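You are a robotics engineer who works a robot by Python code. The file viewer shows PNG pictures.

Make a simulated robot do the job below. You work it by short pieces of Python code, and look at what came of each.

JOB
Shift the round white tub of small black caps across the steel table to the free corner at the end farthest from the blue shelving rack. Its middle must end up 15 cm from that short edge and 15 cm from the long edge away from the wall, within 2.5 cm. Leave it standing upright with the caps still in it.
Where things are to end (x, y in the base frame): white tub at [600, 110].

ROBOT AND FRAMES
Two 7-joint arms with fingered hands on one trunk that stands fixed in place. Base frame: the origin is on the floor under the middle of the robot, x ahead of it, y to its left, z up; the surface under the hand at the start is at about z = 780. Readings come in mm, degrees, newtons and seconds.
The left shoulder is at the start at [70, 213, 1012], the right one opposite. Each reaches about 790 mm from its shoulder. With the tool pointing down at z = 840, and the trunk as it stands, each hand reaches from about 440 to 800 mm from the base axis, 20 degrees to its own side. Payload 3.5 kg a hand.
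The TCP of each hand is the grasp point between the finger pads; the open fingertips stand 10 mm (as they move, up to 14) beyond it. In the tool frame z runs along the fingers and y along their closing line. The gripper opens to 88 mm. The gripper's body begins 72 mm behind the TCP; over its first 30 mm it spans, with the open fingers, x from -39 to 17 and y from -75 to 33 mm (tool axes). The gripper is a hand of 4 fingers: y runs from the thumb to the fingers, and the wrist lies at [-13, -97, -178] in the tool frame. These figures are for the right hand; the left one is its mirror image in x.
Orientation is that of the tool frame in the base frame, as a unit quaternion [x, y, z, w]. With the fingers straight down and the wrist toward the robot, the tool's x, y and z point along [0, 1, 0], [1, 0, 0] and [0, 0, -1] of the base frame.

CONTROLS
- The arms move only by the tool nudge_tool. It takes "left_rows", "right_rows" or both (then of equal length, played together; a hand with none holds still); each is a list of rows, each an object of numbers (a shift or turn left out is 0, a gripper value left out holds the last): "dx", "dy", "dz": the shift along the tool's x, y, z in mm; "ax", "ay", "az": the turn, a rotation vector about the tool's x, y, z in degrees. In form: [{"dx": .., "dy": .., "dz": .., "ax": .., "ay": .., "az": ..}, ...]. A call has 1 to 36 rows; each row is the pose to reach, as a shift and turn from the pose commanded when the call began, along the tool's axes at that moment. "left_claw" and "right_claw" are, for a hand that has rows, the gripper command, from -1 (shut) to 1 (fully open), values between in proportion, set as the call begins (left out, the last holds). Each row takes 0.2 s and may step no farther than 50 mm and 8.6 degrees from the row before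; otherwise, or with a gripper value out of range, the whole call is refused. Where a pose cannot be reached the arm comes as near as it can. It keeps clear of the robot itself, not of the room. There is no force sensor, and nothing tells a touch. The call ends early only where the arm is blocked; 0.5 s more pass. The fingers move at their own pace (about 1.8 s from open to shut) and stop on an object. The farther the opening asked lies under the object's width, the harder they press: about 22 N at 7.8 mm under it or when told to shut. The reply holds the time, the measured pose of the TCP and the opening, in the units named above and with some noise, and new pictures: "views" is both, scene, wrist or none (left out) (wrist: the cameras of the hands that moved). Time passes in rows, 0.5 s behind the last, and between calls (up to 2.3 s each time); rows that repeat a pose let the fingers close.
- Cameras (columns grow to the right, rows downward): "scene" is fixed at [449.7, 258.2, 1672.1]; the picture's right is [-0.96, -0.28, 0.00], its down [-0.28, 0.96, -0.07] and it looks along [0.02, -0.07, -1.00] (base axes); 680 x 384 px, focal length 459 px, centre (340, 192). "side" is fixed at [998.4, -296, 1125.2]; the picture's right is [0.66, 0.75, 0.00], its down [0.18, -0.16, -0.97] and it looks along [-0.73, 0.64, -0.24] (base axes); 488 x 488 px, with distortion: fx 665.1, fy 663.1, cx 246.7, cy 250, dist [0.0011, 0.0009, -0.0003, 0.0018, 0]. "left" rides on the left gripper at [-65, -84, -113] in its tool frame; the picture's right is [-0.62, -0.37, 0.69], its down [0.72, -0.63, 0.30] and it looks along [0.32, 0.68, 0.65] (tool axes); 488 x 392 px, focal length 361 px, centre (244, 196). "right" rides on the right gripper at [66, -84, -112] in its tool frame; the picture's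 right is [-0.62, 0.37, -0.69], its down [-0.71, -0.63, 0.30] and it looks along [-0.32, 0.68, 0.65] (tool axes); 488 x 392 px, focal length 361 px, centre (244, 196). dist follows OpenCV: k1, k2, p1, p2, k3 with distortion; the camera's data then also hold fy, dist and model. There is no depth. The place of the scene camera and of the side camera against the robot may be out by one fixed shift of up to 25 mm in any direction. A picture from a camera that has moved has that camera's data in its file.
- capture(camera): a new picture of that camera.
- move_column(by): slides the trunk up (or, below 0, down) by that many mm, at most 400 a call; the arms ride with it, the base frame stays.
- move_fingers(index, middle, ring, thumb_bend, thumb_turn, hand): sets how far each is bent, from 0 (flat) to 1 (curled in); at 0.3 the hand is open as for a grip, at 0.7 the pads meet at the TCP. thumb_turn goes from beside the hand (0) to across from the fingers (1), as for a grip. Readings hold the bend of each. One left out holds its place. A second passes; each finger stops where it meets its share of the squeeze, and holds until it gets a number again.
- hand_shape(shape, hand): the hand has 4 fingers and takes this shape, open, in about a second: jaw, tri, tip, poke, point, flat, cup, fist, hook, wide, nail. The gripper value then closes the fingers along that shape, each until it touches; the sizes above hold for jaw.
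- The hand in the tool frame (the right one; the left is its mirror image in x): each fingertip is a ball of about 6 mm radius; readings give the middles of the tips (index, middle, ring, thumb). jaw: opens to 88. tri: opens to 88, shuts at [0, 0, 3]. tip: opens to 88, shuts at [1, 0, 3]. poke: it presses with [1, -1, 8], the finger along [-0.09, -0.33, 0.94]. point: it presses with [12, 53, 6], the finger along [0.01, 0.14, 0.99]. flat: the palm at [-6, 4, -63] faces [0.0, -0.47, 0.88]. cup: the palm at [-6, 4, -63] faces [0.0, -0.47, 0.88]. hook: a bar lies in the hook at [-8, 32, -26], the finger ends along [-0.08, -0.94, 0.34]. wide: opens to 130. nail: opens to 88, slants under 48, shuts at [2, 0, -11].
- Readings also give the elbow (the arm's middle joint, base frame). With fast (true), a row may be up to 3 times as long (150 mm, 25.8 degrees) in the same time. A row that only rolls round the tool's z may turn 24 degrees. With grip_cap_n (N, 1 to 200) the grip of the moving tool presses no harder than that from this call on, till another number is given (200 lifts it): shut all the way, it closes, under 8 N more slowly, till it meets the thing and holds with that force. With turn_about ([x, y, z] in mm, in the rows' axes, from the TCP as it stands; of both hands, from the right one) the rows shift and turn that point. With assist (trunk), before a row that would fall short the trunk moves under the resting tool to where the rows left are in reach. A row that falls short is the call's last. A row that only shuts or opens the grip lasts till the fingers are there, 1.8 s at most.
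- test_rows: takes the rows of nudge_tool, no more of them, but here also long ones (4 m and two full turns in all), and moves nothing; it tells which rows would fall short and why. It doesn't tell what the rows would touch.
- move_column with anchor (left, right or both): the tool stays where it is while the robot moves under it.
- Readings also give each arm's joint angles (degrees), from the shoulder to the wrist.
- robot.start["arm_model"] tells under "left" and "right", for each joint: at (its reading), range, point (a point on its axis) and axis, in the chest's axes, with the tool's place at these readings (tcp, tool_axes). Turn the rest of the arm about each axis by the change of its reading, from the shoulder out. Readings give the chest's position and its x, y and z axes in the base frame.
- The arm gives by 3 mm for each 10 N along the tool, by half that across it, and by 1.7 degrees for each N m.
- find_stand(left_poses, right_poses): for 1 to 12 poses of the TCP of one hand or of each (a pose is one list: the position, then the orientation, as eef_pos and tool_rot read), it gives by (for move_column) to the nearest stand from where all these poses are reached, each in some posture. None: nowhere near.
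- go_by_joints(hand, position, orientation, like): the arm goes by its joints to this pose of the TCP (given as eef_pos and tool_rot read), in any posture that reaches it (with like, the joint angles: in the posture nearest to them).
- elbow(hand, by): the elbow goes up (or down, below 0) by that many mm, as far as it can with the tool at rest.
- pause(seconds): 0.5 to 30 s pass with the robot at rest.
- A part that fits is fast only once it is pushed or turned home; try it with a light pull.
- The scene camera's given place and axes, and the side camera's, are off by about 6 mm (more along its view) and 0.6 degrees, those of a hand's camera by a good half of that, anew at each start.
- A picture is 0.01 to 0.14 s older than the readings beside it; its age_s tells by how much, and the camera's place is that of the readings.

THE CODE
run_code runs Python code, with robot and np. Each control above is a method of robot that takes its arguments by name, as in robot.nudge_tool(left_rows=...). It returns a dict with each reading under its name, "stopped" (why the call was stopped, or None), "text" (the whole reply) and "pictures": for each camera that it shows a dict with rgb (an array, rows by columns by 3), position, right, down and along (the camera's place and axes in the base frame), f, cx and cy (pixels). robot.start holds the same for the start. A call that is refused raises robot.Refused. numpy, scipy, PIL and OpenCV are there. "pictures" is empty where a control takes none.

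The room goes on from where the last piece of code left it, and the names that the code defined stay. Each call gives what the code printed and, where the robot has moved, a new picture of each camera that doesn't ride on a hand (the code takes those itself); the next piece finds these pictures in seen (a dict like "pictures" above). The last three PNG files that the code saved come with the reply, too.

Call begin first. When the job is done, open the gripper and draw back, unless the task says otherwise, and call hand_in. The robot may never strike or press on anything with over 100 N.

Request:
begin()

```text
The code runs in /workdir/runs/start0.
clock: 0.0
left_eef_pos: [443.6, 361.5, 977.4]
left_tool_rot: [0.707, 0.707, -0.001, 0.0]
left_width: 87.4
left_shape: jaw
left_bend: [0.3, 0.3, 0.3, 0.3, 0.97]
left_fingertips: [[-4.9, 49.3, 2.1], [9.4, 50.2, 3.1], [22.8, 50.3, 0.2], [-0.4, -49.6, 0.9]]
left_joint angles: [159.1, -10.4, -55.9, 117.0, -52.0, -16.5, -12.7]
left_elbow: [190.0, 181.9, 1276.2]
right_eef_pos: [561.4, -8.4, 991.6]
right_tool_rot: [0.707, 0.707, 0.0, -0.001]
right_width: 87.5
right_shape: jaw
right_bend: [0.3, 0.3, 0.3, 0.3, 0.97]
right_fingertips: [[5.2, 49.2, 2.5], [-9.4, 50.4, 3.0], [-22.7, 49.3, -0.1], [0.8, -50.1, 1.1]]
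right_joint angles: [147.3, -2.6, 45.8, 83.6, 46.7, -24.6, -2.1]
right_elbow: [247.2, -178.9, 1247.4]
trunk travel left (down, up): [-575.0, 265.0]
chest position: [2.1, 0.5, 1013.2]
chest axes: [[1.0, -0.0002, -0.0028], [0.0002, 1.0, -0.0009], [0.0028, 0.0009, 1.0]]
at 0 s; pictures: scene, side
```

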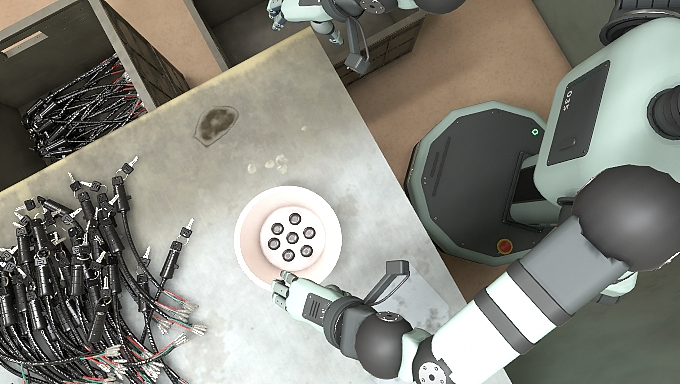

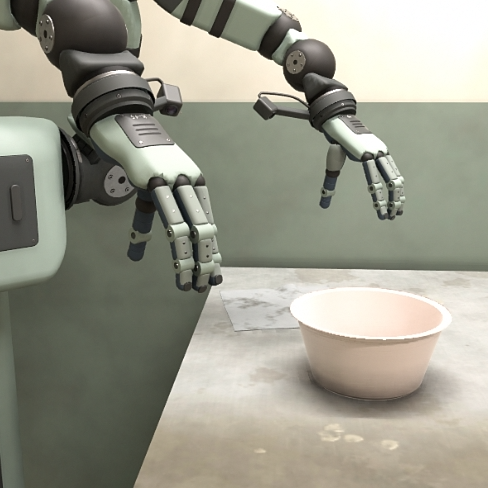

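```python
from PIL import Image
import cv2, json
print(robot.start.keys())
print(robot.start['text'] if 'text' in robot.start else '')
print(json.dumps(robot.start['arm_model'],default=str))
P=robot.start['pictures']
for k,v in P.items():
    print(k,{a:b for a,b in v.items() if a!='rgb'})
def save(p,name,s=2,crop=None):
    im=Image.fromarray(p['rgb'] if isinstance(p,dict) else p)
    if crop: im=im.crop(crop)
    im=im.resize((int(im.width*s),int(im.height*s)),Image.LANCZOS); im.save(name)
save(P['scene'],'scene.png',2)
l=robot.capture(camera='left'); r=robot.capture(camera='right')
print(l['text'])
save(l['pictures']['left'],'l.png',2); save(r['pictures']['right'],'r.png',2)
```

```text
dict_keys(['stopped', 'text', 'clock', 'left_eef_pos', 'left_tool_rot', 'left_width', 'left_shape', 'left_bend', 'left_fingertips', 'left_joint angles', 'left_elbow', 'right_eef_pos', 'right_tool_rot', 'right_width', 'right_shape', 'right_bend', 'right_fingertips', 'right_joint angles', 'right_elbow', 'trunk travel left (down, up)', 'chest position', 'chest axes', 'pictures', 'arm_model'])
clock: 0.0
left_eef_pos: [443.6, 361.5, 977.4]
left_tool_rot: [0.707, 0.707, -0.001, 0.0]
left_width: 87.4
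left_shape: jaw
left_bend: [0.3, 0.3, 0.3, 0.3, 0.97]
left_fingertips: [[-4.9, 49.3, 2.1], [9.4, 50.2, 3.1], [22.8, 50.3, 0.2], [-0.4, -49.6, 0.9]]
left_joint angles: [159.1, -10.4, -55.9, 117.0, -52.0, -16.5, -12.7]
left_elbow: [190.0, 181.9, 1276.2]
right_eef_pos: [561.4, -8.4, 991.6]
right_tool_rot: [0.707, 0.707, 0.0, -0.001]
right_width: 87.5
right_shape: jaw
right_bend: [0.3, 0.3, 0.3, 0.3, 0.97]
right_fingertips: [[5.2, 49.2, 2.5], [-9.4, 50.4, 3.0], [-22.7, 49.3, -0.1], [0.8, -50.1, 1.1]]
right_joint angles: [147.3, -2.6, 45.8, 83.6, 46.7, -24.6, -2.1]
right_elbow: [247.2, -178.9, 1247.4]
trunk travel left (down, up): [-575.0, 265.0]
chest position: [2.1, 0.5, 1013.2]
chest axes: [[1.0, -0.0002, -0.0028], [0.0002, 1.0, -0.0009], [0.0028, 0.0009, 1.0]]
{"left": {"at": [159.08, -10.37, -55.9, 117.04, -52.03, -16.49, -12.66], "range": [[-66.0, 170.0], [-23.0, 147.0], [-147.0, 147.0], [2.0, 144.0], [-84.0, 84.0], [-115.0, 115.0], [-172.0, 172.0]], "point": [[67.2, 144.5, 0.5], [67.2, 212.0, 0.5], [98.0, 196.0, 82.0], [186.7, 182.2, 270.2], [282.1, 367.2, 188.9], [340.0, 371.7, 145.9], [373.3, 371.8, 102.1]], "axis": [[0.0, -1.0, -0.0009], [-0.9351, -0.0003, 0.3544], [-0.3486, 0.1808, -0.9197], [-0.7385, 0.5512, 0.3883], [0.5729, 0.2093, 0.7925], [0.1741, -0.9759, 0.1319], [-0.6054, -0.0004, 0.7959]], "slides": [false, false, false, false, false, false, false], "tcp": [437.7, 359.2, -31.5], "tool_axes": [[0.0003, 1.0, 0.0008], [1.0, -0.0003, 0.0046], [0.0046, 0.0008, -1.0]]}, "right": {"at": [147.29, -2.62, 45.76, 83.61, 46.67, -24.63, -2.14], "range": [[-66.0, 170.0], [-23.0, 147.0], [-147.0, 147.0], [2.0, 144.0], [-84.0, 84.0], [-115.0, 115.0], [-172.0, 172.0]], "point": [[67.2, -146.3, 0.2], [67.2, -213.8, 0.2], [114.8, -209.8, 74.7], [242.3, -179.8, 237.0], [394.8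, -22.0, 194.7], [458.5, -23.1, 160.6], [491.8, -23.0, 116.8]], "axis": [[0.0, -1.0, -0.0009], [0.8429, 0.0005, -0.538], [0.5375, 0.045, 0.8421], [-0.6211, 0.6966, 0.3592], [-0.4707, 0.0349, -0.8816], [-0.0297, -0.9993, -0.0238], [0.6055, 0.001, -0.7959]], "slides": [false, false, false, false, false, false, false], "tcp": [556.2, -10.3, -16.8], "tool_axes": [[-0.0001, 1.0, 0.0012], [1.0, 0.0001, 0.0046], [0.0046, 0.0012, -1.0]]}}
scene {'position': array([ 449.7,  258.2, 1672.1]), 'right': array([-0.9605, -0.2781,  0.    ]), 'down': array([-0.2774,  0.9581, -0.0719]), 'along': array([ 0.02  , -0.0691, -0.9974]), 'f': 459.4, 'cx': 340.0, 'cy': 192.0, 'age_s': 0.038}
right {'position': array([ 478.9,   57.6, 1103.4]), 'right': array([ 0.3688, -0.6198,  0.6927]), 'down': array([-0.6296, -0.7148, -0.3044]), 'along': array([ 0.6837, -0.3239, -0.6539]), 'f': 360.8, 'cx': 244.0, 'cy': 196.0, 'age_s': 0.054}
left {'position': array([ 359.9,  295. , 1090.7]), 'right': array([-0.3683, -0.6198, -0.6931]), 'down': array([-0.6296,  0.7148, -0.3046]), 'along': array([ 0.6842,  0.3242, -0.6534]), 'f': 360.8, 'cx': 244.0, 'cy': 196.0, 'age_s': 0.038}
side {'position': array([ 998.4, -296. , 1125.2]), 'right': array([0.6617, 0.7498, 0.    ]), 'down': array([ 0.1795, -0.1584, -0.9709]), 'along': array([-0.728 ,  0.6424, -0.2394]), 'f': 665.1, 'cx': 246.7, 'cy': 250.0, 'fy': 663.1, 'dist': array([ 0.0011,  0.0009, -0.0003,  0.0018,  0.    ]), 'model': 'radial', 'age_s': 0.03}
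taken
at 0 s; pictures: scene.png, l.png, r.png
```

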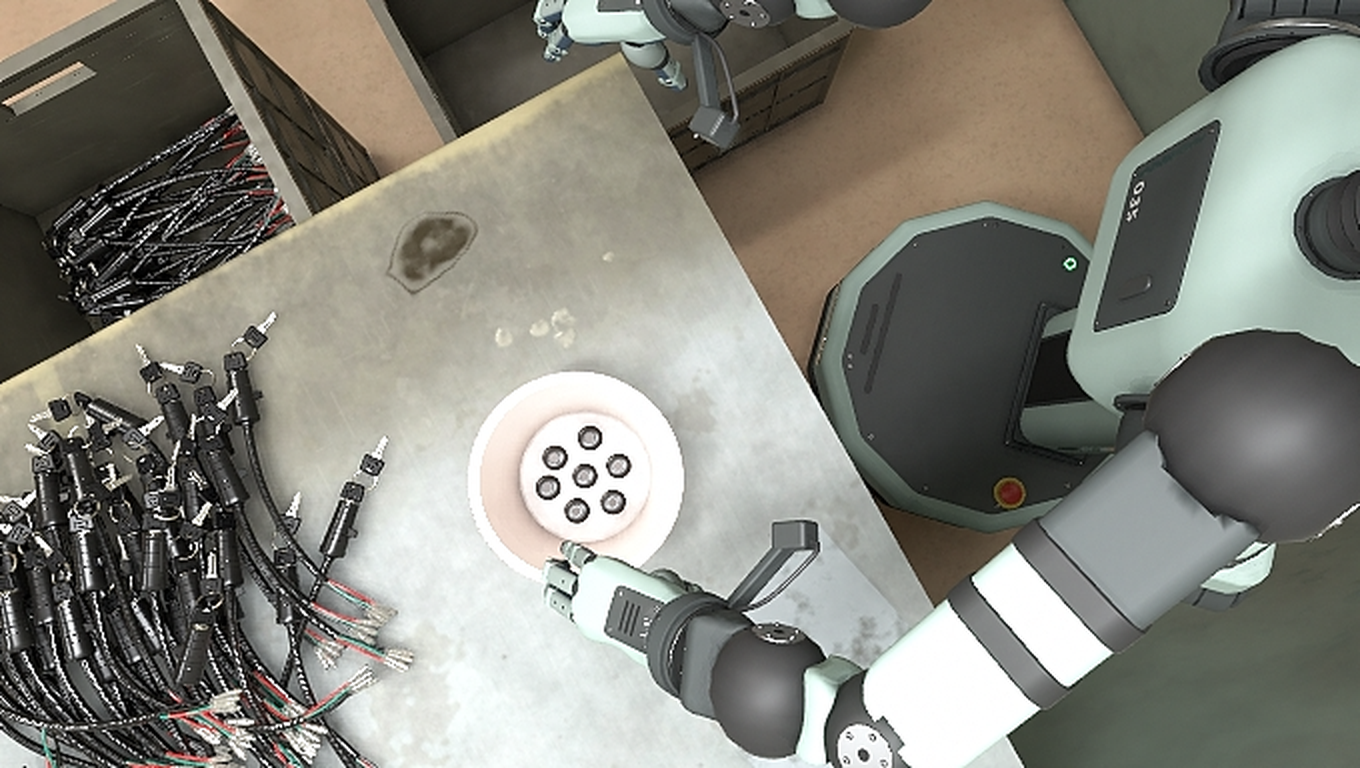

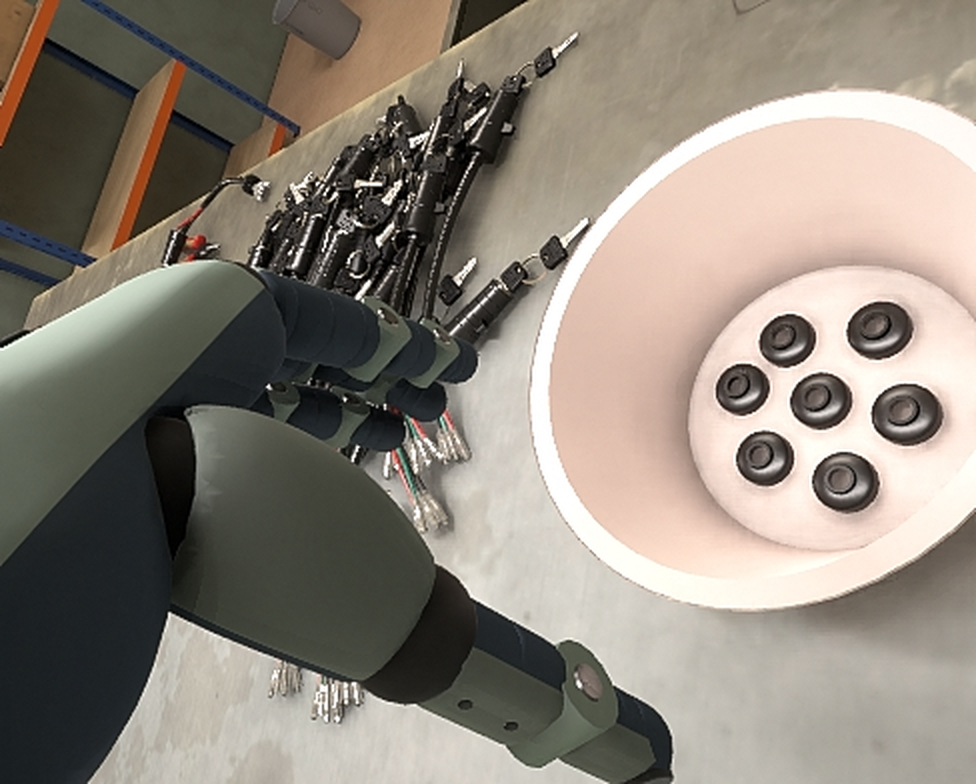

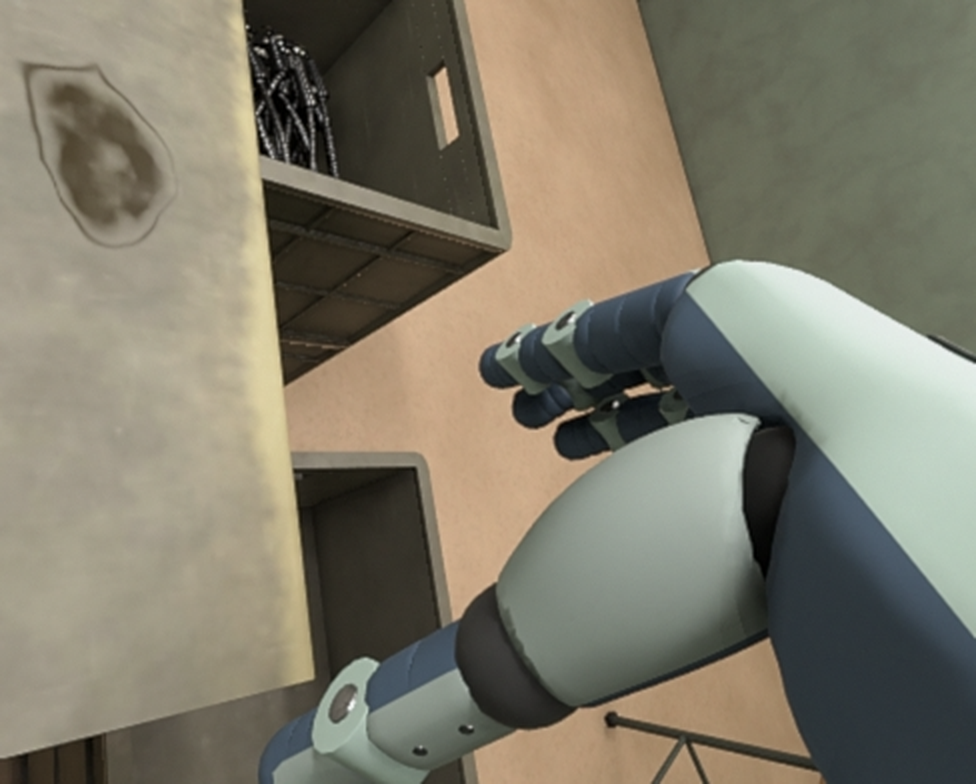

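```python
def ray(p,u,v):
    d=p['along']+p['right']*(u-p['cx'])/p['f']+p['down']*(v-p['cy'])/p.get('fy',p['f'])
    return d/np.linalg.norm(d)
def onz(p,u,v,z):
    d=ray(p,u,v); return p['position']+d*(z-p['position'][2])/d[2]
def proj(p,X):
    X=np.asarray(X,float)-p['position']; z=X@p['along']
    return np.stack([p['cx']+p['f']*(X@p['right'])/z,p['cy']+p.get('fy',p['f'])*(X@p['down'])/z],-1)
def tri(obs):
    A=np.zeros((3,3));b=np.zeros(3)
    for p,u,v in obs:
        d=ray(p,u,v);M=np.eye(3)-np.outer(d,d);A+=M;b+=M@p['position']
    X=np.linalg.solve(A,b)
    return X,[np.round(proj(p,X)-[u,v],1) for p,u,v in obs]
S=P['scene'];D=P['side'];L=l['pictures']['left'];R=r['pictures']['right']
np.set_printoptions(precision=1,suppress=True)
print('corner scene',onz(S,310,26,780),'right',onz(R,157,340,780))
print(tri([(S,310,26),(R,157,340)]))
print('long edge',onz(S,0,191,780),onz(R,122,0,780))
print('short edge',onz(S,512,383,780),onz(R,0,378,780),onz(D,134,487,780),onz(D,213,285,780))
print('centre cap',tri([(S,292.5,237.5),(L,410,199)]))
for z in (840,860,880):
    print(z,[onz(S,u,v,z) for u,v in [(234,241),(342,238),(288,186)]])
    print(z,[onz(D,u,v,z) for u,v in [(290,307),(453,317),(372,287),(372,340)]])
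save(D,'side.png',3,(200,220,488,488))
save(S,'scene.png',5,(200,150,400,330))
```

```text
corner scene [ 617.7 -106.5  780. ] right [ 596.8 -100.2  780. ]
(array([ 638.8, -154.5,  665.8]), [array([ 0.4, -0.5]), array([-0.6, -0.8])])
long edge [1104.   378.6  780. ] [882.1 180.2 780. ]
short edge [ 54.6 453.7 780. ] [508.5  -9.6 780. ] [541.6 -26.  780. ] [105.2 411.9 780. ]
centre cap (array([533.2, 309. , 759. ]), [array([-0.2,  0.6]), array([ 1.1, -0.9])])
840 [array([625.2, 338.7, 840. ]), array([439.8, 279.4, 840. ]), array([560.2, 216.3, 840. ])]
840 [array([407. , 302.6, 840. ]), array([572. , 429.9, 840. ]), array([422. , 456.7, 840. ]), array([553.5, 289.6, 840. ])]
860 [array([621. , 336.8, 860. ]), array([440. , 278.9, 860. ]), array([557.6, 217.3, 860. ])]
860 [array([448.5, 260.6, 860. ]), array([601.9, 379. , 860. ]), array([462.4, 403.9, 860. ]), array([584.7, 248.6, 860. ])]
880 [array([616.8, 334.9, 880. ]), array([440.3, 278.4, 880. ]), array([554.9, 218.3, 880. ])]
880 [array([489.9, 218.6, 880. ]), array([631.8, 328.1, 880. ]), array([502.8, 351.1, 880. ]), array([615.9, 207.5, 880. ])]
at 0 s; pictures: side.png, scene.png
```

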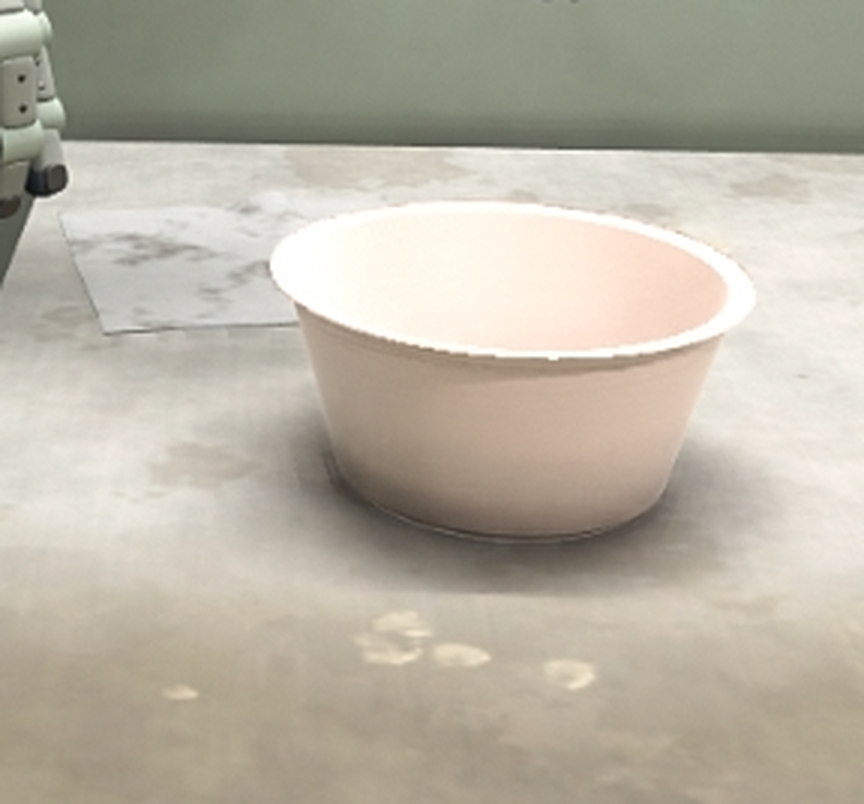

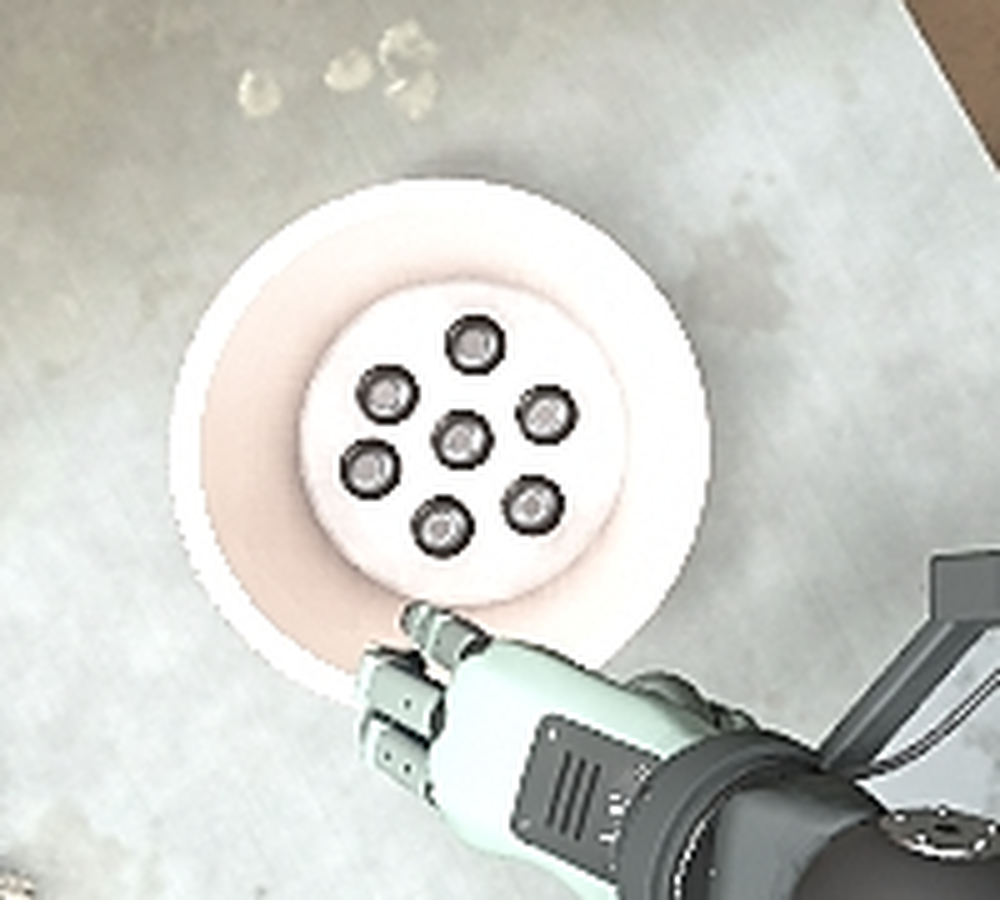

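```python
from scipy.spatial.transform import Rotation as Rot
from scipy.optimize import least_squares
st=robot.start
def pose(h):
    return np.array(st[h+'_eef_pos'],float),Rot.from_quat(st[h+'_tool_rot'])
def mkrows(h,p1,R1=None,step=20,astep=5,n=None,base=None):
    p0,R0=pose(h) if base is None else base
    if R1 is None:R1=R0
    d=R0.inv().apply(np.array(p1,float)-p0); rv=(R0.inv()*R1).as_rotvec(degrees=True)
    if n is None:n=int(max(1,np.ceil(np.linalg.norm(d)/step),np.ceil(np.linalg.norm(rv)/astep)))
    return [dict(zip(['dx','dy','dz','ax','ay','az'],map(float,np.r_[d,rv]*(i+1)/n))) for i in range(n)]
def show(o):
    global st
    st=o
    print('stopped',o['stopped'])
    for h in('left','right'):
        print(h,o[h+'_eef_pos'],o[h+'_tool_rot'],o[h+'_width'],o[h+'_joint angles'],'elb',o[h+'_elbow'])
    print('chest',o['chest position'])
def mv(h,p1,R1=None,step=20,astep=5,**k):
    o=robot.nudge_tool(**{h+'_rows':mkrows(h,p1,R1,step,astep)},**k); show(o); return o
Rdown=Rot.from_matrix(np.array([[0,1,0],[1,0,0],[0,0,-1.]]).T)
def Ryaw(a): return Rot.from_euler('z',a,degrees=True)*Rdown
mv('left',[470,440,1020],Rdown)
L2=robot.capture(camera='left')['pictures']['left']
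save(L2,'l.png',2)
```

```text
stopped None
left [467.5, 439.9, 1020.8] [0.707, 0.707, -0.001, 0.0] 87.4 [158.2, 3.8, -57.7, 95.1, -53.1, -28.1, -9.2] elb [190.1, 258.4, 1280.5]
right [561.6, -8.3, 991.5] [0.707, 0.707, -0.001, 0.0] 87.5 [147.3, -2.6, 45.7, 83.6, 46.7, -24.7, -2.2] elb [247.2, -178.9, 1247.4]
chest [2.1, 0.8, 1013.2]
at 2 s; pictures: scene, side, l.png
```

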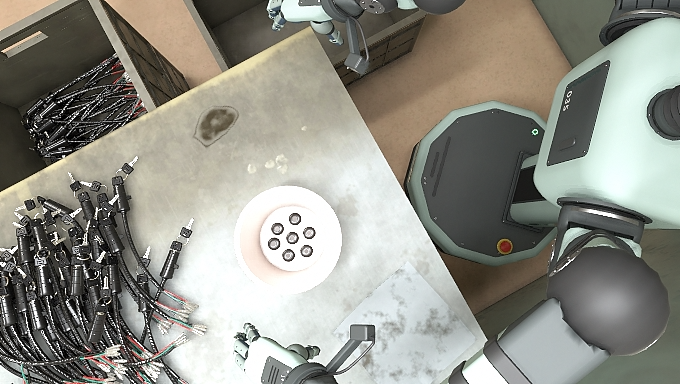

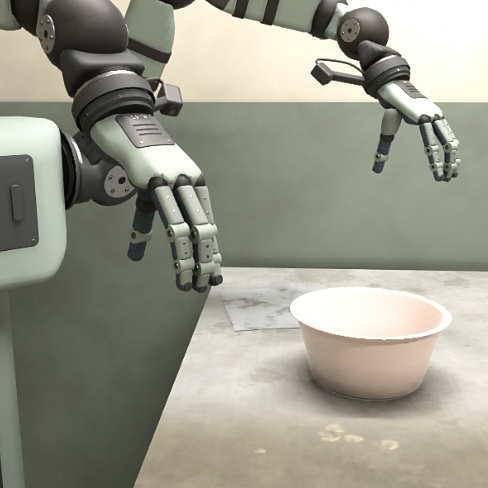

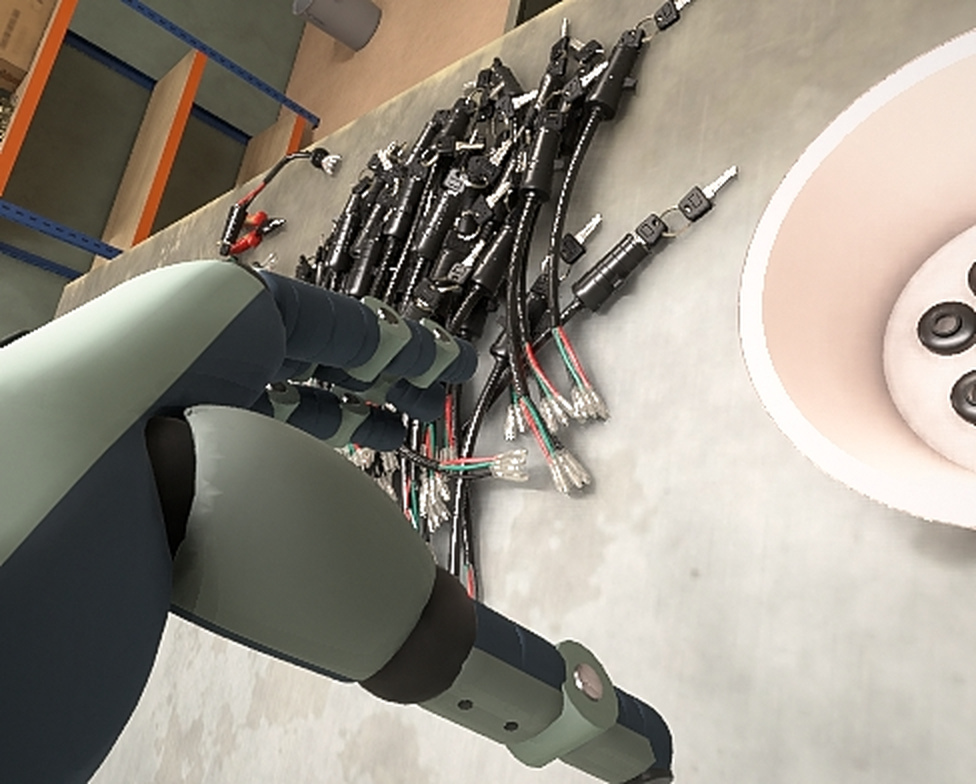

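```python
S2=seen['scene'];D2=seen['side']
pL=np.array([(531,400),(545,310),(600,216),(700,132),(800,95),(850,90),(920,99),(560,510),(640,582),(750,610),(850,590),(930,548)])/2-0.25
pL2=np.array([(739,305),(760,220),(830,127),(900,70),(970,30),(760,405),(830,478),(900,512),(970,529)])/2-0.25
def res(x):
    out=[]
    for p,pts in((L,pL),(L2,pL2)):
        for u,v in pts: out.append(np.linalg.norm(onz(p,u,v,x[2])[:2]-x[:2])-x[3])
    return out
f=least_squares(res,[520,305,860,95]);print(f.x,np.round(f.fun,1))
def circ(c,z,r,n=120):
    t=np.linspace(0,2*np.pi,n);return np.c_[c[0]+r*np.cos(t),c[1]+r*np.sin(t),np.full(n,z)]
def overlay(p,curves,name,s=2,crop=None):
    im=cv2.resize(np.ascontiguousarray(p['rgb']),None,fx=s,fy=s,interpolation=cv2.INTER_CUBIC)
    for c in curves:
        for u,v in proj(p,c):
            cv2.circle(im,(int(round((u+.5)*s)),int(round((v+.5)*s))),1,(255,0,0),-1)
    im=Image.fromarray(im)
    if crop: im=im.crop([a*s for a in crop])
    im.save(name)
x=f.x
cs=[circ(x,x[2],x[3]),circ(x,x[2],x[3]-11),circ(x,783,62)]
overlay(L,cs,'l.png');overlay(S2,cs,'s.png',4,(200,150,400,330));overlay(D2,cs,'d.png',3,(200,220,488,488))
print(tri([(L,370,195),(L2,473,164)]))
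```

```text
[513.6 309.6 873.4  92.9] [-0.5  1.4  0.9  0.6  0.4  0.3  0.1 -0.8 -1.6 -0.5 -0.7 -0.6 -0.8 -0.9
 -2.  -0.9  0.7  0.9  1.2  1.3  1.5]
(array([542.3, 329.9, 797.3]), [array([0.1, 0.4]), array([-0.2, -0.4])])
at 2 s; pictures: l.png, s.png, d.png
```

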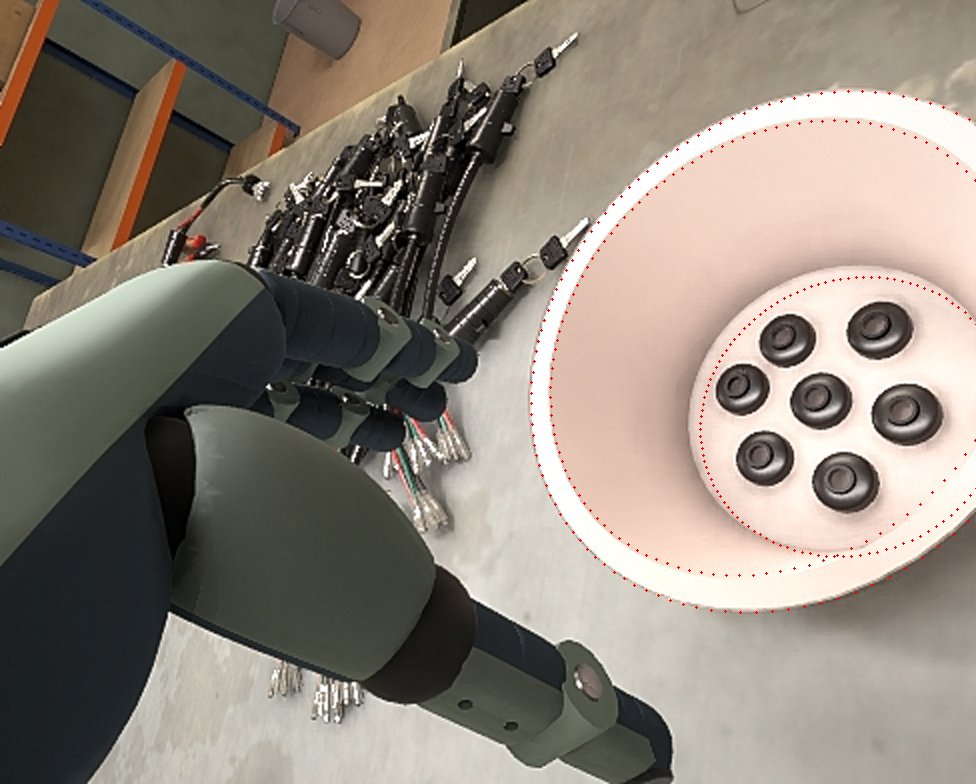

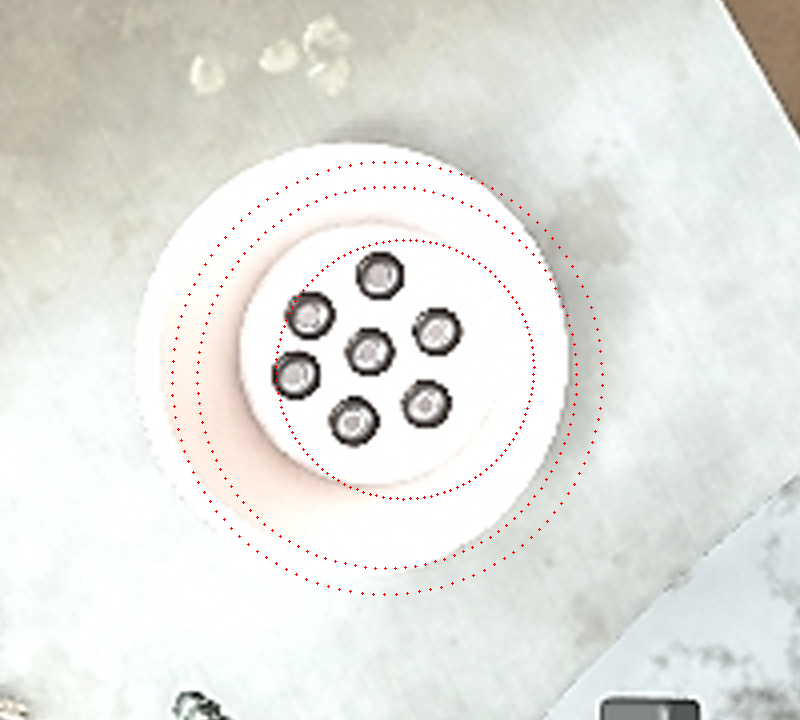

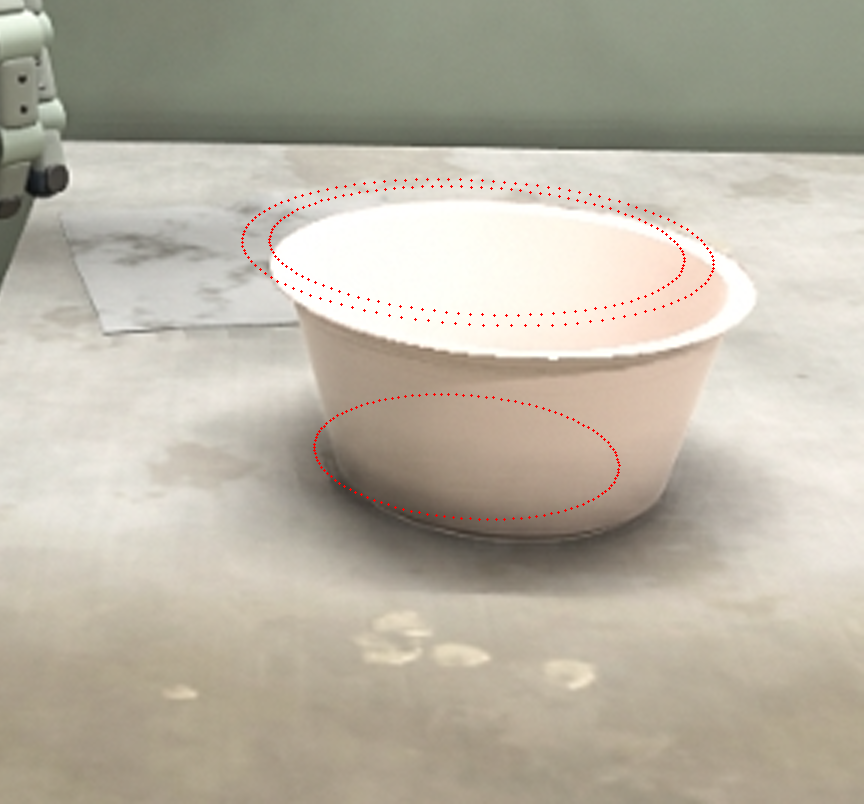

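```python
C0=np.array([515,309.]);C1=np.array([600,110.])
def gp(h,C,th,z,r=80):
    a=th+(90 if h=='right' else -90)
    yv=np.array([np.cos(np.radians(a)),np.sin(np.radians(a))])
    return np.r_[C-r*yv,z],Ryaw(a)
def pl(pr): return [float(a) for a in np.r_[pr[0],pr[1].as_quat()]]
for th0,th1 in((30,10),(20,20),(10,10)):
    o=robot.find_stand(left_poses=[pl(gp('left',C,t,z)) for C,t in((C0,th0),(C1,th1)) for z in(845,940)],right_poses=[pl(gp('right',C,t,z)) for C,t in((C0,th0),(C1,th1)) for z in(845,940)])
    print(th0,th1,o['text'])
def path(h,poses,**k):
    b=pose(h);rows=[]
    for p,Rr in poses: rows+=mkrows(h,p,Rr,n=1,base=b)
    return rows
for th0,th1 in((30,10),(20,20)):
  for h in('left','right'):
    o=robot.test_rows(**{h+'_rows':path(h,[gp(h,C0,th0,960),gp(h,C0,th0,845),gp(h,C0,th0,880),gp(h,C1,th1,880),gp(h,C1,th1,845),gp(h,C1,th1,960)])})
    print(th0,h,o['text'])
```

```text
30 10 by: None
20 20 by: None
10 10 by: None
30 left every row is in reach
left fingertips at the last pose, as now bent (base frame): [[591.0, 138.0, 957.0], [605.0, 140.0, 956.0], [618.0, 142.0, 959.0], [578.0, 237.0, 958.0]]
30 right right hand would fall short: row 1, 2, 3, 4, 6 (row 1: the arm would meet the robot's body; short by 67.0 mm and 32.0 degrees; the last pose is in reach with the trunk moved by 100.0 mm; with assist the robot looks for a place from which the rows are in reach)
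right fingertips at the last pose, as now bent (base frame): [[599.0, 78.0, 959.0], [613.0, 81.0, 958.0], [627.0, 83.0, 961.0], [622.0, -19.0, 960.0]]
20 left every row is in reach
left fingertips at the last pose, as now bent (base frame): [[586.0, 136.0, 957.0], [599.0, 140.0, 956.0], [612.0, 145.0, 959.0], [557.0, 231.0, 958.0]]
20 right right hand would fall short: row 1, 2, 3, 4, 5, 6 (row 1: the arm would meet the robot's body; short by 49.0 mm and 22.0 degrees; no clear posture reaches the last pose from here; it does with the tool turned by [10.0, -28.0, 0.0] degrees about the base axes; with assist the robot looks for a place from which the rows are in reach)
right fingertips at the last pose, as now bent (base frame): [[605.0, 78.0, 959.0], [618.0, 84.0, 958.0], [631.0, 89.0, 961.0], [644.0, -13.0, 960.0]]
at 2 s; pictures: scene, side
```

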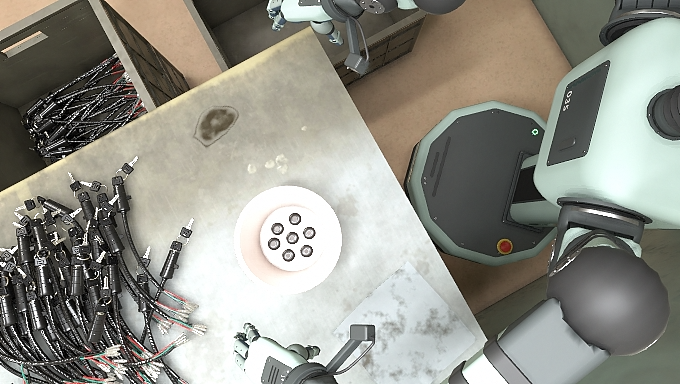

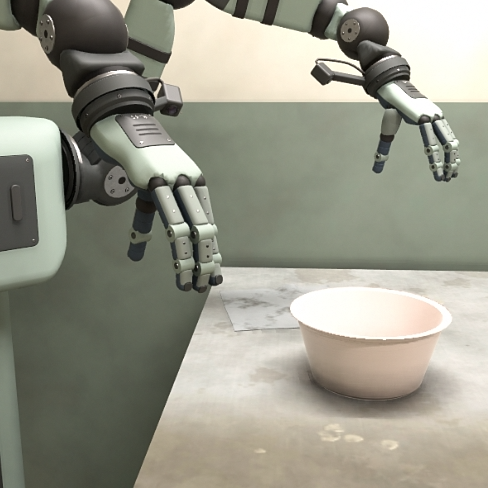

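```python
def gp(h,C,th,z,r=80,lean=0):
    a=th+(90 if h=='right' else -90)
    yv=np.array([np.cos(np.radians(a)),np.sin(np.radians(a))])
    return np.r_[C-r*yv,z],Ryaw(a)*Rot.from_euler('x',-lean,degrees=True)
print(gp('right',C0,0,845,lean=20)[1].as_matrix())
for lean in(0,15,25):
  for th in(20,0,-15,-30):
    out=[]
    for h in('left','right'):
      for C in(C0,C1):
        o=robot.find_stand(**{h+'_poses':[pl(gp(h,C,th,z,lean=lean)) for z in(845,910)]})
        out.append(o['text'])
    print(lean,th,out)
```

```text
[[-1.   0.   0. ]
 [ 0.   0.9  0.3]
 [ 0.   0.3 -0.9]]
0 20 ['by: 0.0', 'by: 0.0', 'by: None', 'by: None']
0 0 ['by: 0.0', 'by: 0.0', 'by: None', 'by: None']
0 -15 ['by: None', 'by: None', 'by: None', 'by: 0.0']
0 -30 ['by: None', 'by: None', 'by: 200.0', 'by: 0.0']
15 20 ['by: 0.0', 'by: 0.0', 'by: None', 'by: None']
15 0 ['by: 0.0', 'by: 0.0', 'by: 0.0', 'by: 0.0']
15 -15 ['by: None', 'by: None', 'by: 0.0', 'by: 0.0']
15 -30 ['by: None', 'by: None', 'by: 0.0', 'by: 0.0']
25 20 ['by: 0.0', 'by: 0.0', 'by: None', 'by: None']
25 0 ['by: None', 'by: 0.0', 'by: 0.0', 'by: 0.0']
25 -15 ['by: None', 'by: None', 'by: 0.0', 'by: 0.0']
25 -30 ['by: None', 'by: None', 'by: 0.0', 'by: 0.0']
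at 2 s; pictures: scene, side
```

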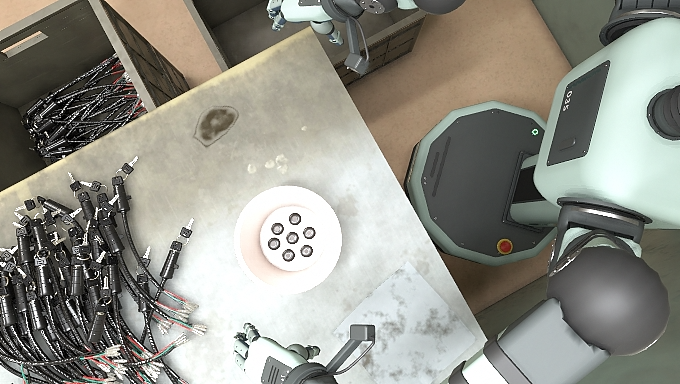

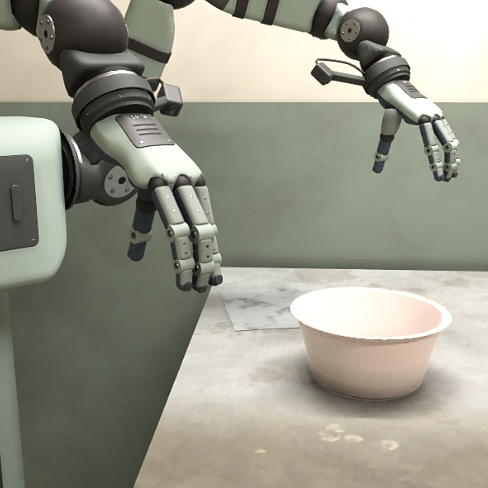

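```python
for lean,tl,tr in((15,0,0),(18,5,-5),(18,8,-8),(20,5,-5)):
  rows={}
  for h,t in(('left',tl),('right',tr)):
    rows[h+'_rows']=path(h,[gp(h,C0,t,950,r=105,lean=lean),gp(h,C0,t,845,lean=lean),gp(h,C0,t,880,lean=lean),gp(h,(C0+C1)/2,t,880,lean=lean),gp(h,C1,t,880,lean=lean),gp(h,C1,t,845,lean=lean),gp(h,C1,t,950,r=105,lean=lean)])
  o=robot.test_rows(**rows)
  print(lean,tl,tr,o['text'])
```

```text
15 0 0 left hand would fall short: row 1 (row 1: the arm would meet the robot's body; short by 24.0 mm and 24.0 degrees; another posture of the arm reaches the last pose; with assist the robot looks for a place from which the rows are in reach)
left fingertips at the last pose, as now bent (base frame): [[596.0, 166.0, 960.0], [610.0, 165.0, 959.0], [624.0, 165.0, 962.0], [601.0, 262.0, 936.0]]
right fingertips at the last pose, as now bent (base frame): [[594.0, 52.0, 962.0], [608.0, 53.0, 961.0], [622.0, 52.0, 964.0], [599.0, -44.0, 937.0]]
18 5 -5 every row is in reach
left fingertips at the last pose, as now bent (base frame): [[591.0, 166.0, 963.0], [605.0, 166.0, 962.0], [619.0, 168.0, 965.0], [588.0, 260.0, 933.0]]
right fingertips at the last pose, as now bent (base frame): [[589.0, 52.0, 964.0], [603.0, 52.0, 964.0], [617.0, 50.0, 967.0], [586.0, -43.0, 934.0]]
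18 8 -8 left hand would fall short: row 1 (row 1: the arm would meet the robot's body; short by 14.0 mm and 14.0 degrees; another posture of the arm reaches the last pose; with assist the robot looks for a place from which the rows are in reach)
left fingertips at the last pose, as now bent (base frame): [[588.0, 165.0, 963.0], [602.0, 166.0, 962.0], [616.0, 169.0, 965.0], [580.0, 260.0, 933.0]]
right fingertips at the last pose, as now bent (base frame): [[586.0, 52.0, 964.0], [600.0, 52.0, 964.0], [614.0, 49.0, 967.0], [578.0, -42.0, 934.0]]
20 5 -5 left hand would fall short: row 1 (row 1: the arm would meet the robot's body; short by 18.0 mm and 19.0 degrees; another posture of the arm reaches the last pose; with assist the robot looks for a place from which the rows are in reach)
left fingertips at the last pose, as now bent (base frame): [[591.0, 166.0, 964.0], [605.0, 166.0, 964.0], [619.0, 168.0, 967.0], [588.0, 260.0, 932.0]]
right fingertips at the last pose, as now bent (base frame): [[589.0, 51.0, 966.0], [603.0, 51.0, 965.0], [617.0, 49.0, 968.0], [586.0, -42.0, 933.0]]
at 2 s; pictures: scene, side
```

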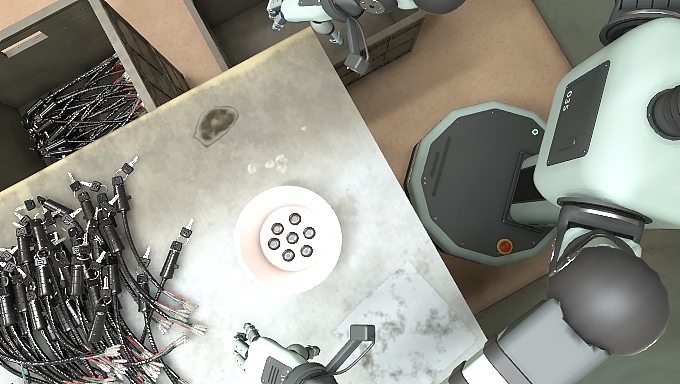

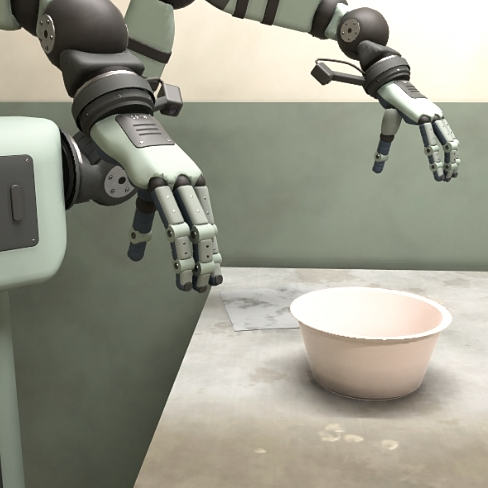

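```python
n=np.array([-0.707,0.707]);u=np.array([.707,.707])
for px in((222,267),(350,268.5),(487,271)):
    X=onz(D,*px,790);print(X,X[:2]@n,X[:2]@u)
for px in((533,0),(570,65)):
    X=onz(S,*px,0);print(X,X[:2]@n,X[:2]@u)
o=robot.nudge_tool(right_rows=[{'dz':0}],right_claw=-0.9);show(o);print(o['right_fingertips'],o['right_bend'])
D3=robot.capture(camera='side')['pictures']['side']
p,Rr=pose('right');tips=p+Rr.apply(o['right_fingertips'])
overlay(D3,[tips],'d.png',4,(80,100,280,320))
R3=robot.capture(camera='right')['pictures']['right']
overlay(R3,[tips],'r.png',2)
```

```text
[ 49.7 478.3 790. ] 302.977425800577 373.32178588779703
[218.3 653.  790. ] 307.3365373637323 615.9544737679021
[398.8 831.  790. ] 305.5741858790986 869.4634900799573
[ -12.8 -755.3    0. ] -524.957736295676 -543.0952951800756
[-207.5 -551.2    0. ] -243.02968777105593 -536.4011996113738
stopped None
left [467.4, 440.0, 1020.9] [0.707, 0.707, -0.001, 0.0] 87.4 [158.2, 3.8, -57.7, 95.0, -53.1, -28.1, -9.1] elb [190.1, 258.4, 1280.5]
right [558.7, -9.5, 992.8] [0.707, 0.707, -0.001, 0.0] 3.4 [147.5, -2.4, 45.8, 84.1, 46.7, -24.6, -2.1] elb [246.2, -178.5, 1249.7]
chest [2.1, 0.8, 1013.2]
[[4.9, 8.0, 2.2], [-8.4, 7.8, 3.8], [-22.4, 8.1, -0.6], [-0.1, -9.5, 3.1]] [0.68, 0.68, 0.68, 0.69, 1.0]
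at 5 s; pictures: scene, side, d.png, r.png
```

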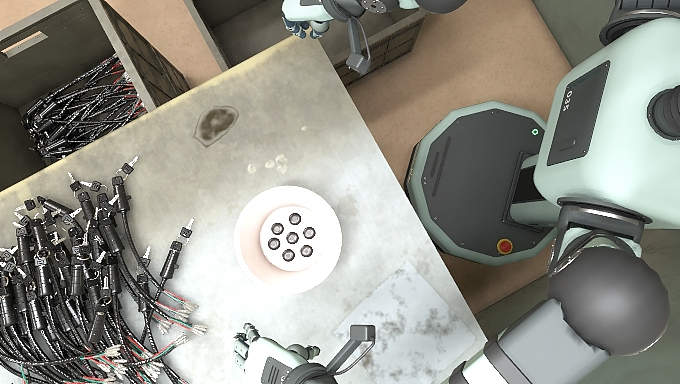

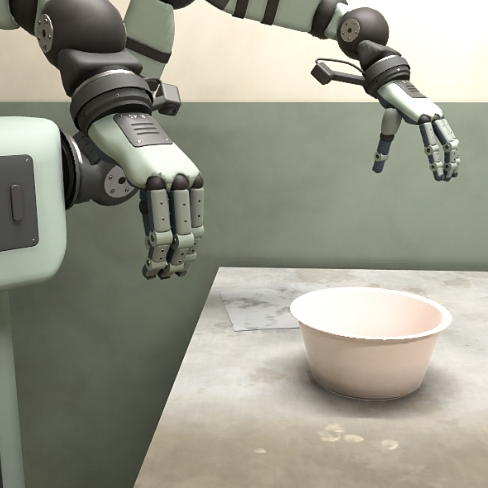

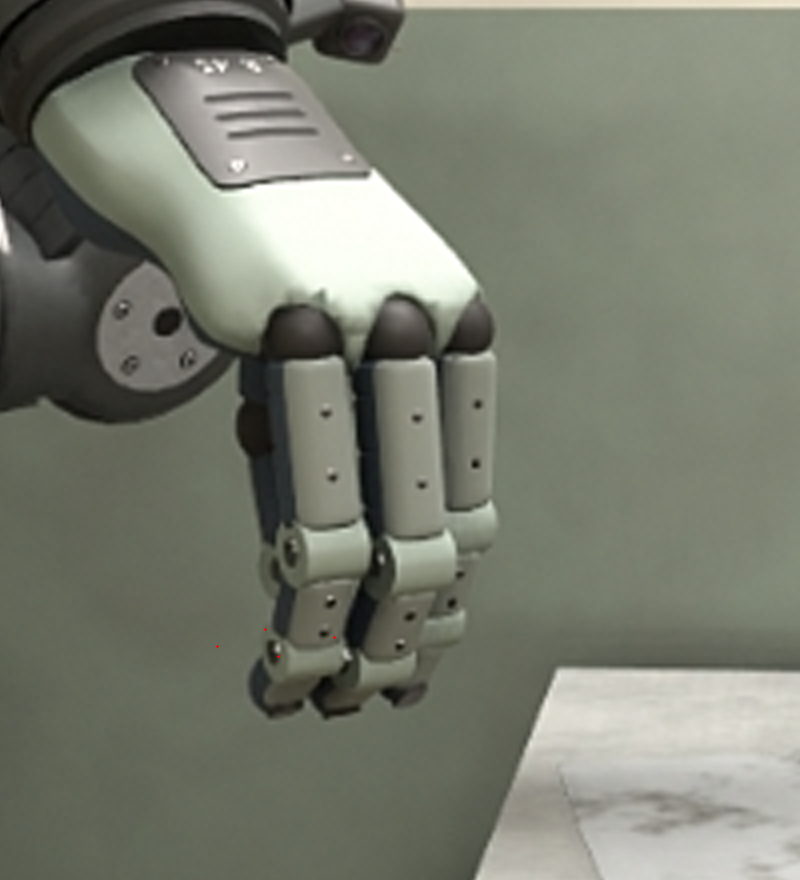

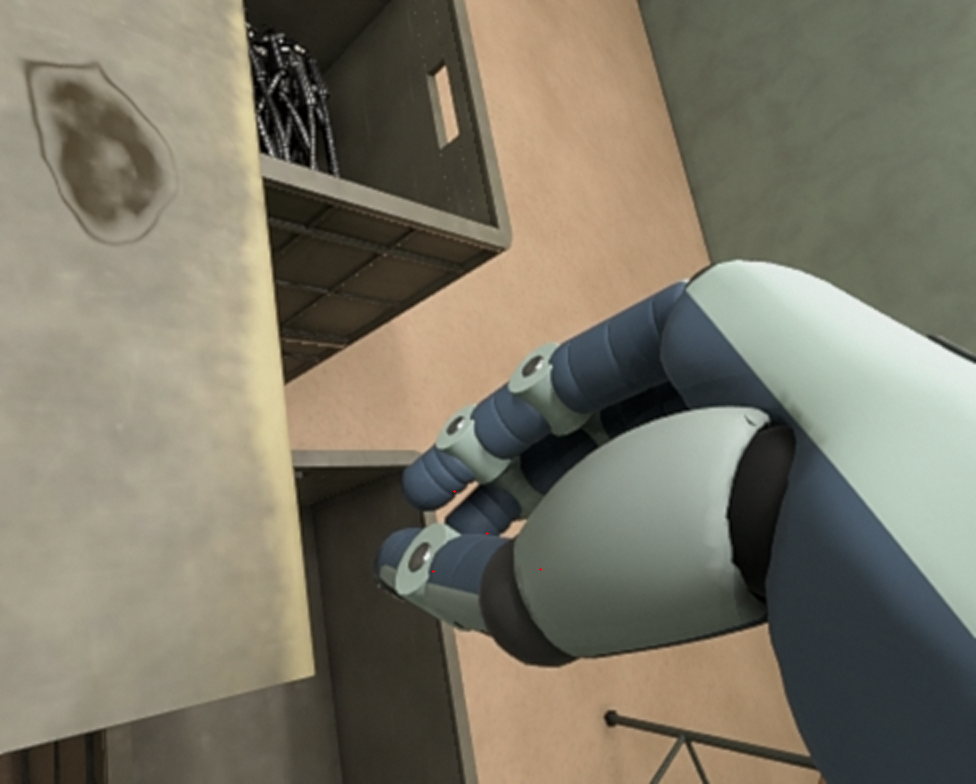

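```python
print(proj(R3,tips)*2)
TL,TR,LEAN=5,-5,18
pT,RT=gp('left',C0,TL,960,r=110,lean=LEAN)
p0,R0=pose('left')
rv=(R0.inv()*RT).as_rotvec()
for s in(0.25,0.5,0.75,1.0):
    o=mv('left',p0+(pT-p0)*s,R0*Rot.from_rotvec(rv*s),left_claw=0.2)
    e=np.array(o['left_elbow'])[:2]@n;print('elbow n',e)
    if o['stopped'] or e>200:break
L3=robot.capture(camera='left')['pictures']['left']
cs=[circ(C0,871,94),circ(C0,871,83),circ(C0,783,64)]
overlay(L3,cs,'l.png')
```

```text
[[453.4 490.2]
 [486.2 532.4]
 [538.7 568.2]
 [431.6 570.3]]
stopped None
left [478.0, 433.2, 1005.3] [0.824, 0.565, 0.001, 0.043] 52.1 [156.7, 17.3, -53.1, 85.4, -64.0, -32.9, -20.9] elb [195.7, 322.3, 1260.5]
right [558.8, -10.0, 992.9] [0.707, 0.707, -0.001, 0.0] 3.4 [147.6, -2.3, 45.8, 84.1, 46.7, -24.6, -2.1] elb [246.2, -178.5, 1249.7]
chest [2.1, 0.9, 1013.2]
elbow n 89.5062
stopped None
left [487.0, 430.4, 989.5] [0.91, 0.406, 0.007, 0.083] 52.6 [152.2, 33.5, -40.5, 69.6, -72.5, -45.5, -27.2] elb [201.3, 389.7, 1211.6]
right [558.8, -10.0, 992.8] [0.707, 0.707, -0.001, 0.0] 3.4 [147.5, -2.2, 45.8, 84.3, 46.7, -24.5, -2.1] elb [244.4, -179.7, 1251.1]
chest [2.4, 1.0, 1011.6]
elbow n 133.19879999999998
stopped None
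left [497.2, 421.9, 975.9] [0.966, 0.225, 0.003, 0.125] 52.6 [137.5, 54.6, 4.5, 51.7, -64.3, -80.1, -35.4] elb [206.3, 451.8, 1121.1]
right [558.8, -9.7, 992.9] [0.707, 0.707, -0.001, 0.0] 3.4 [147.5, -2.2, 45.8, 84.4, 46.6, -24.4, -2.0] elb [244.4, -179.7, 1251.1]
chest [4.0, 1.6, 1013.1]
elbow n 173.5685
stopped None
left [503.5, 419.5, 959.7] [0.987, 0.042, 0.004, 0.154] 52.6 [127.9, 53.7, 27.7, 46.7, -6.4, -99.8, -97.0] elb [229.6, 442.5, 1107.6]
right [558.5, -9.6, 993.1] [0.707, 0.707, -0.001, 0.0] 3.4 [147.6, -2.2, 45.8, 84.4, 46.7, -24.4, -2.0] elb [244.4, -179.7, 1251.1]
chest [4.0, 1.6, 1012.6]
elbow n 150.52030000000002
at 13 s; pictures: scene, side, l.png
```

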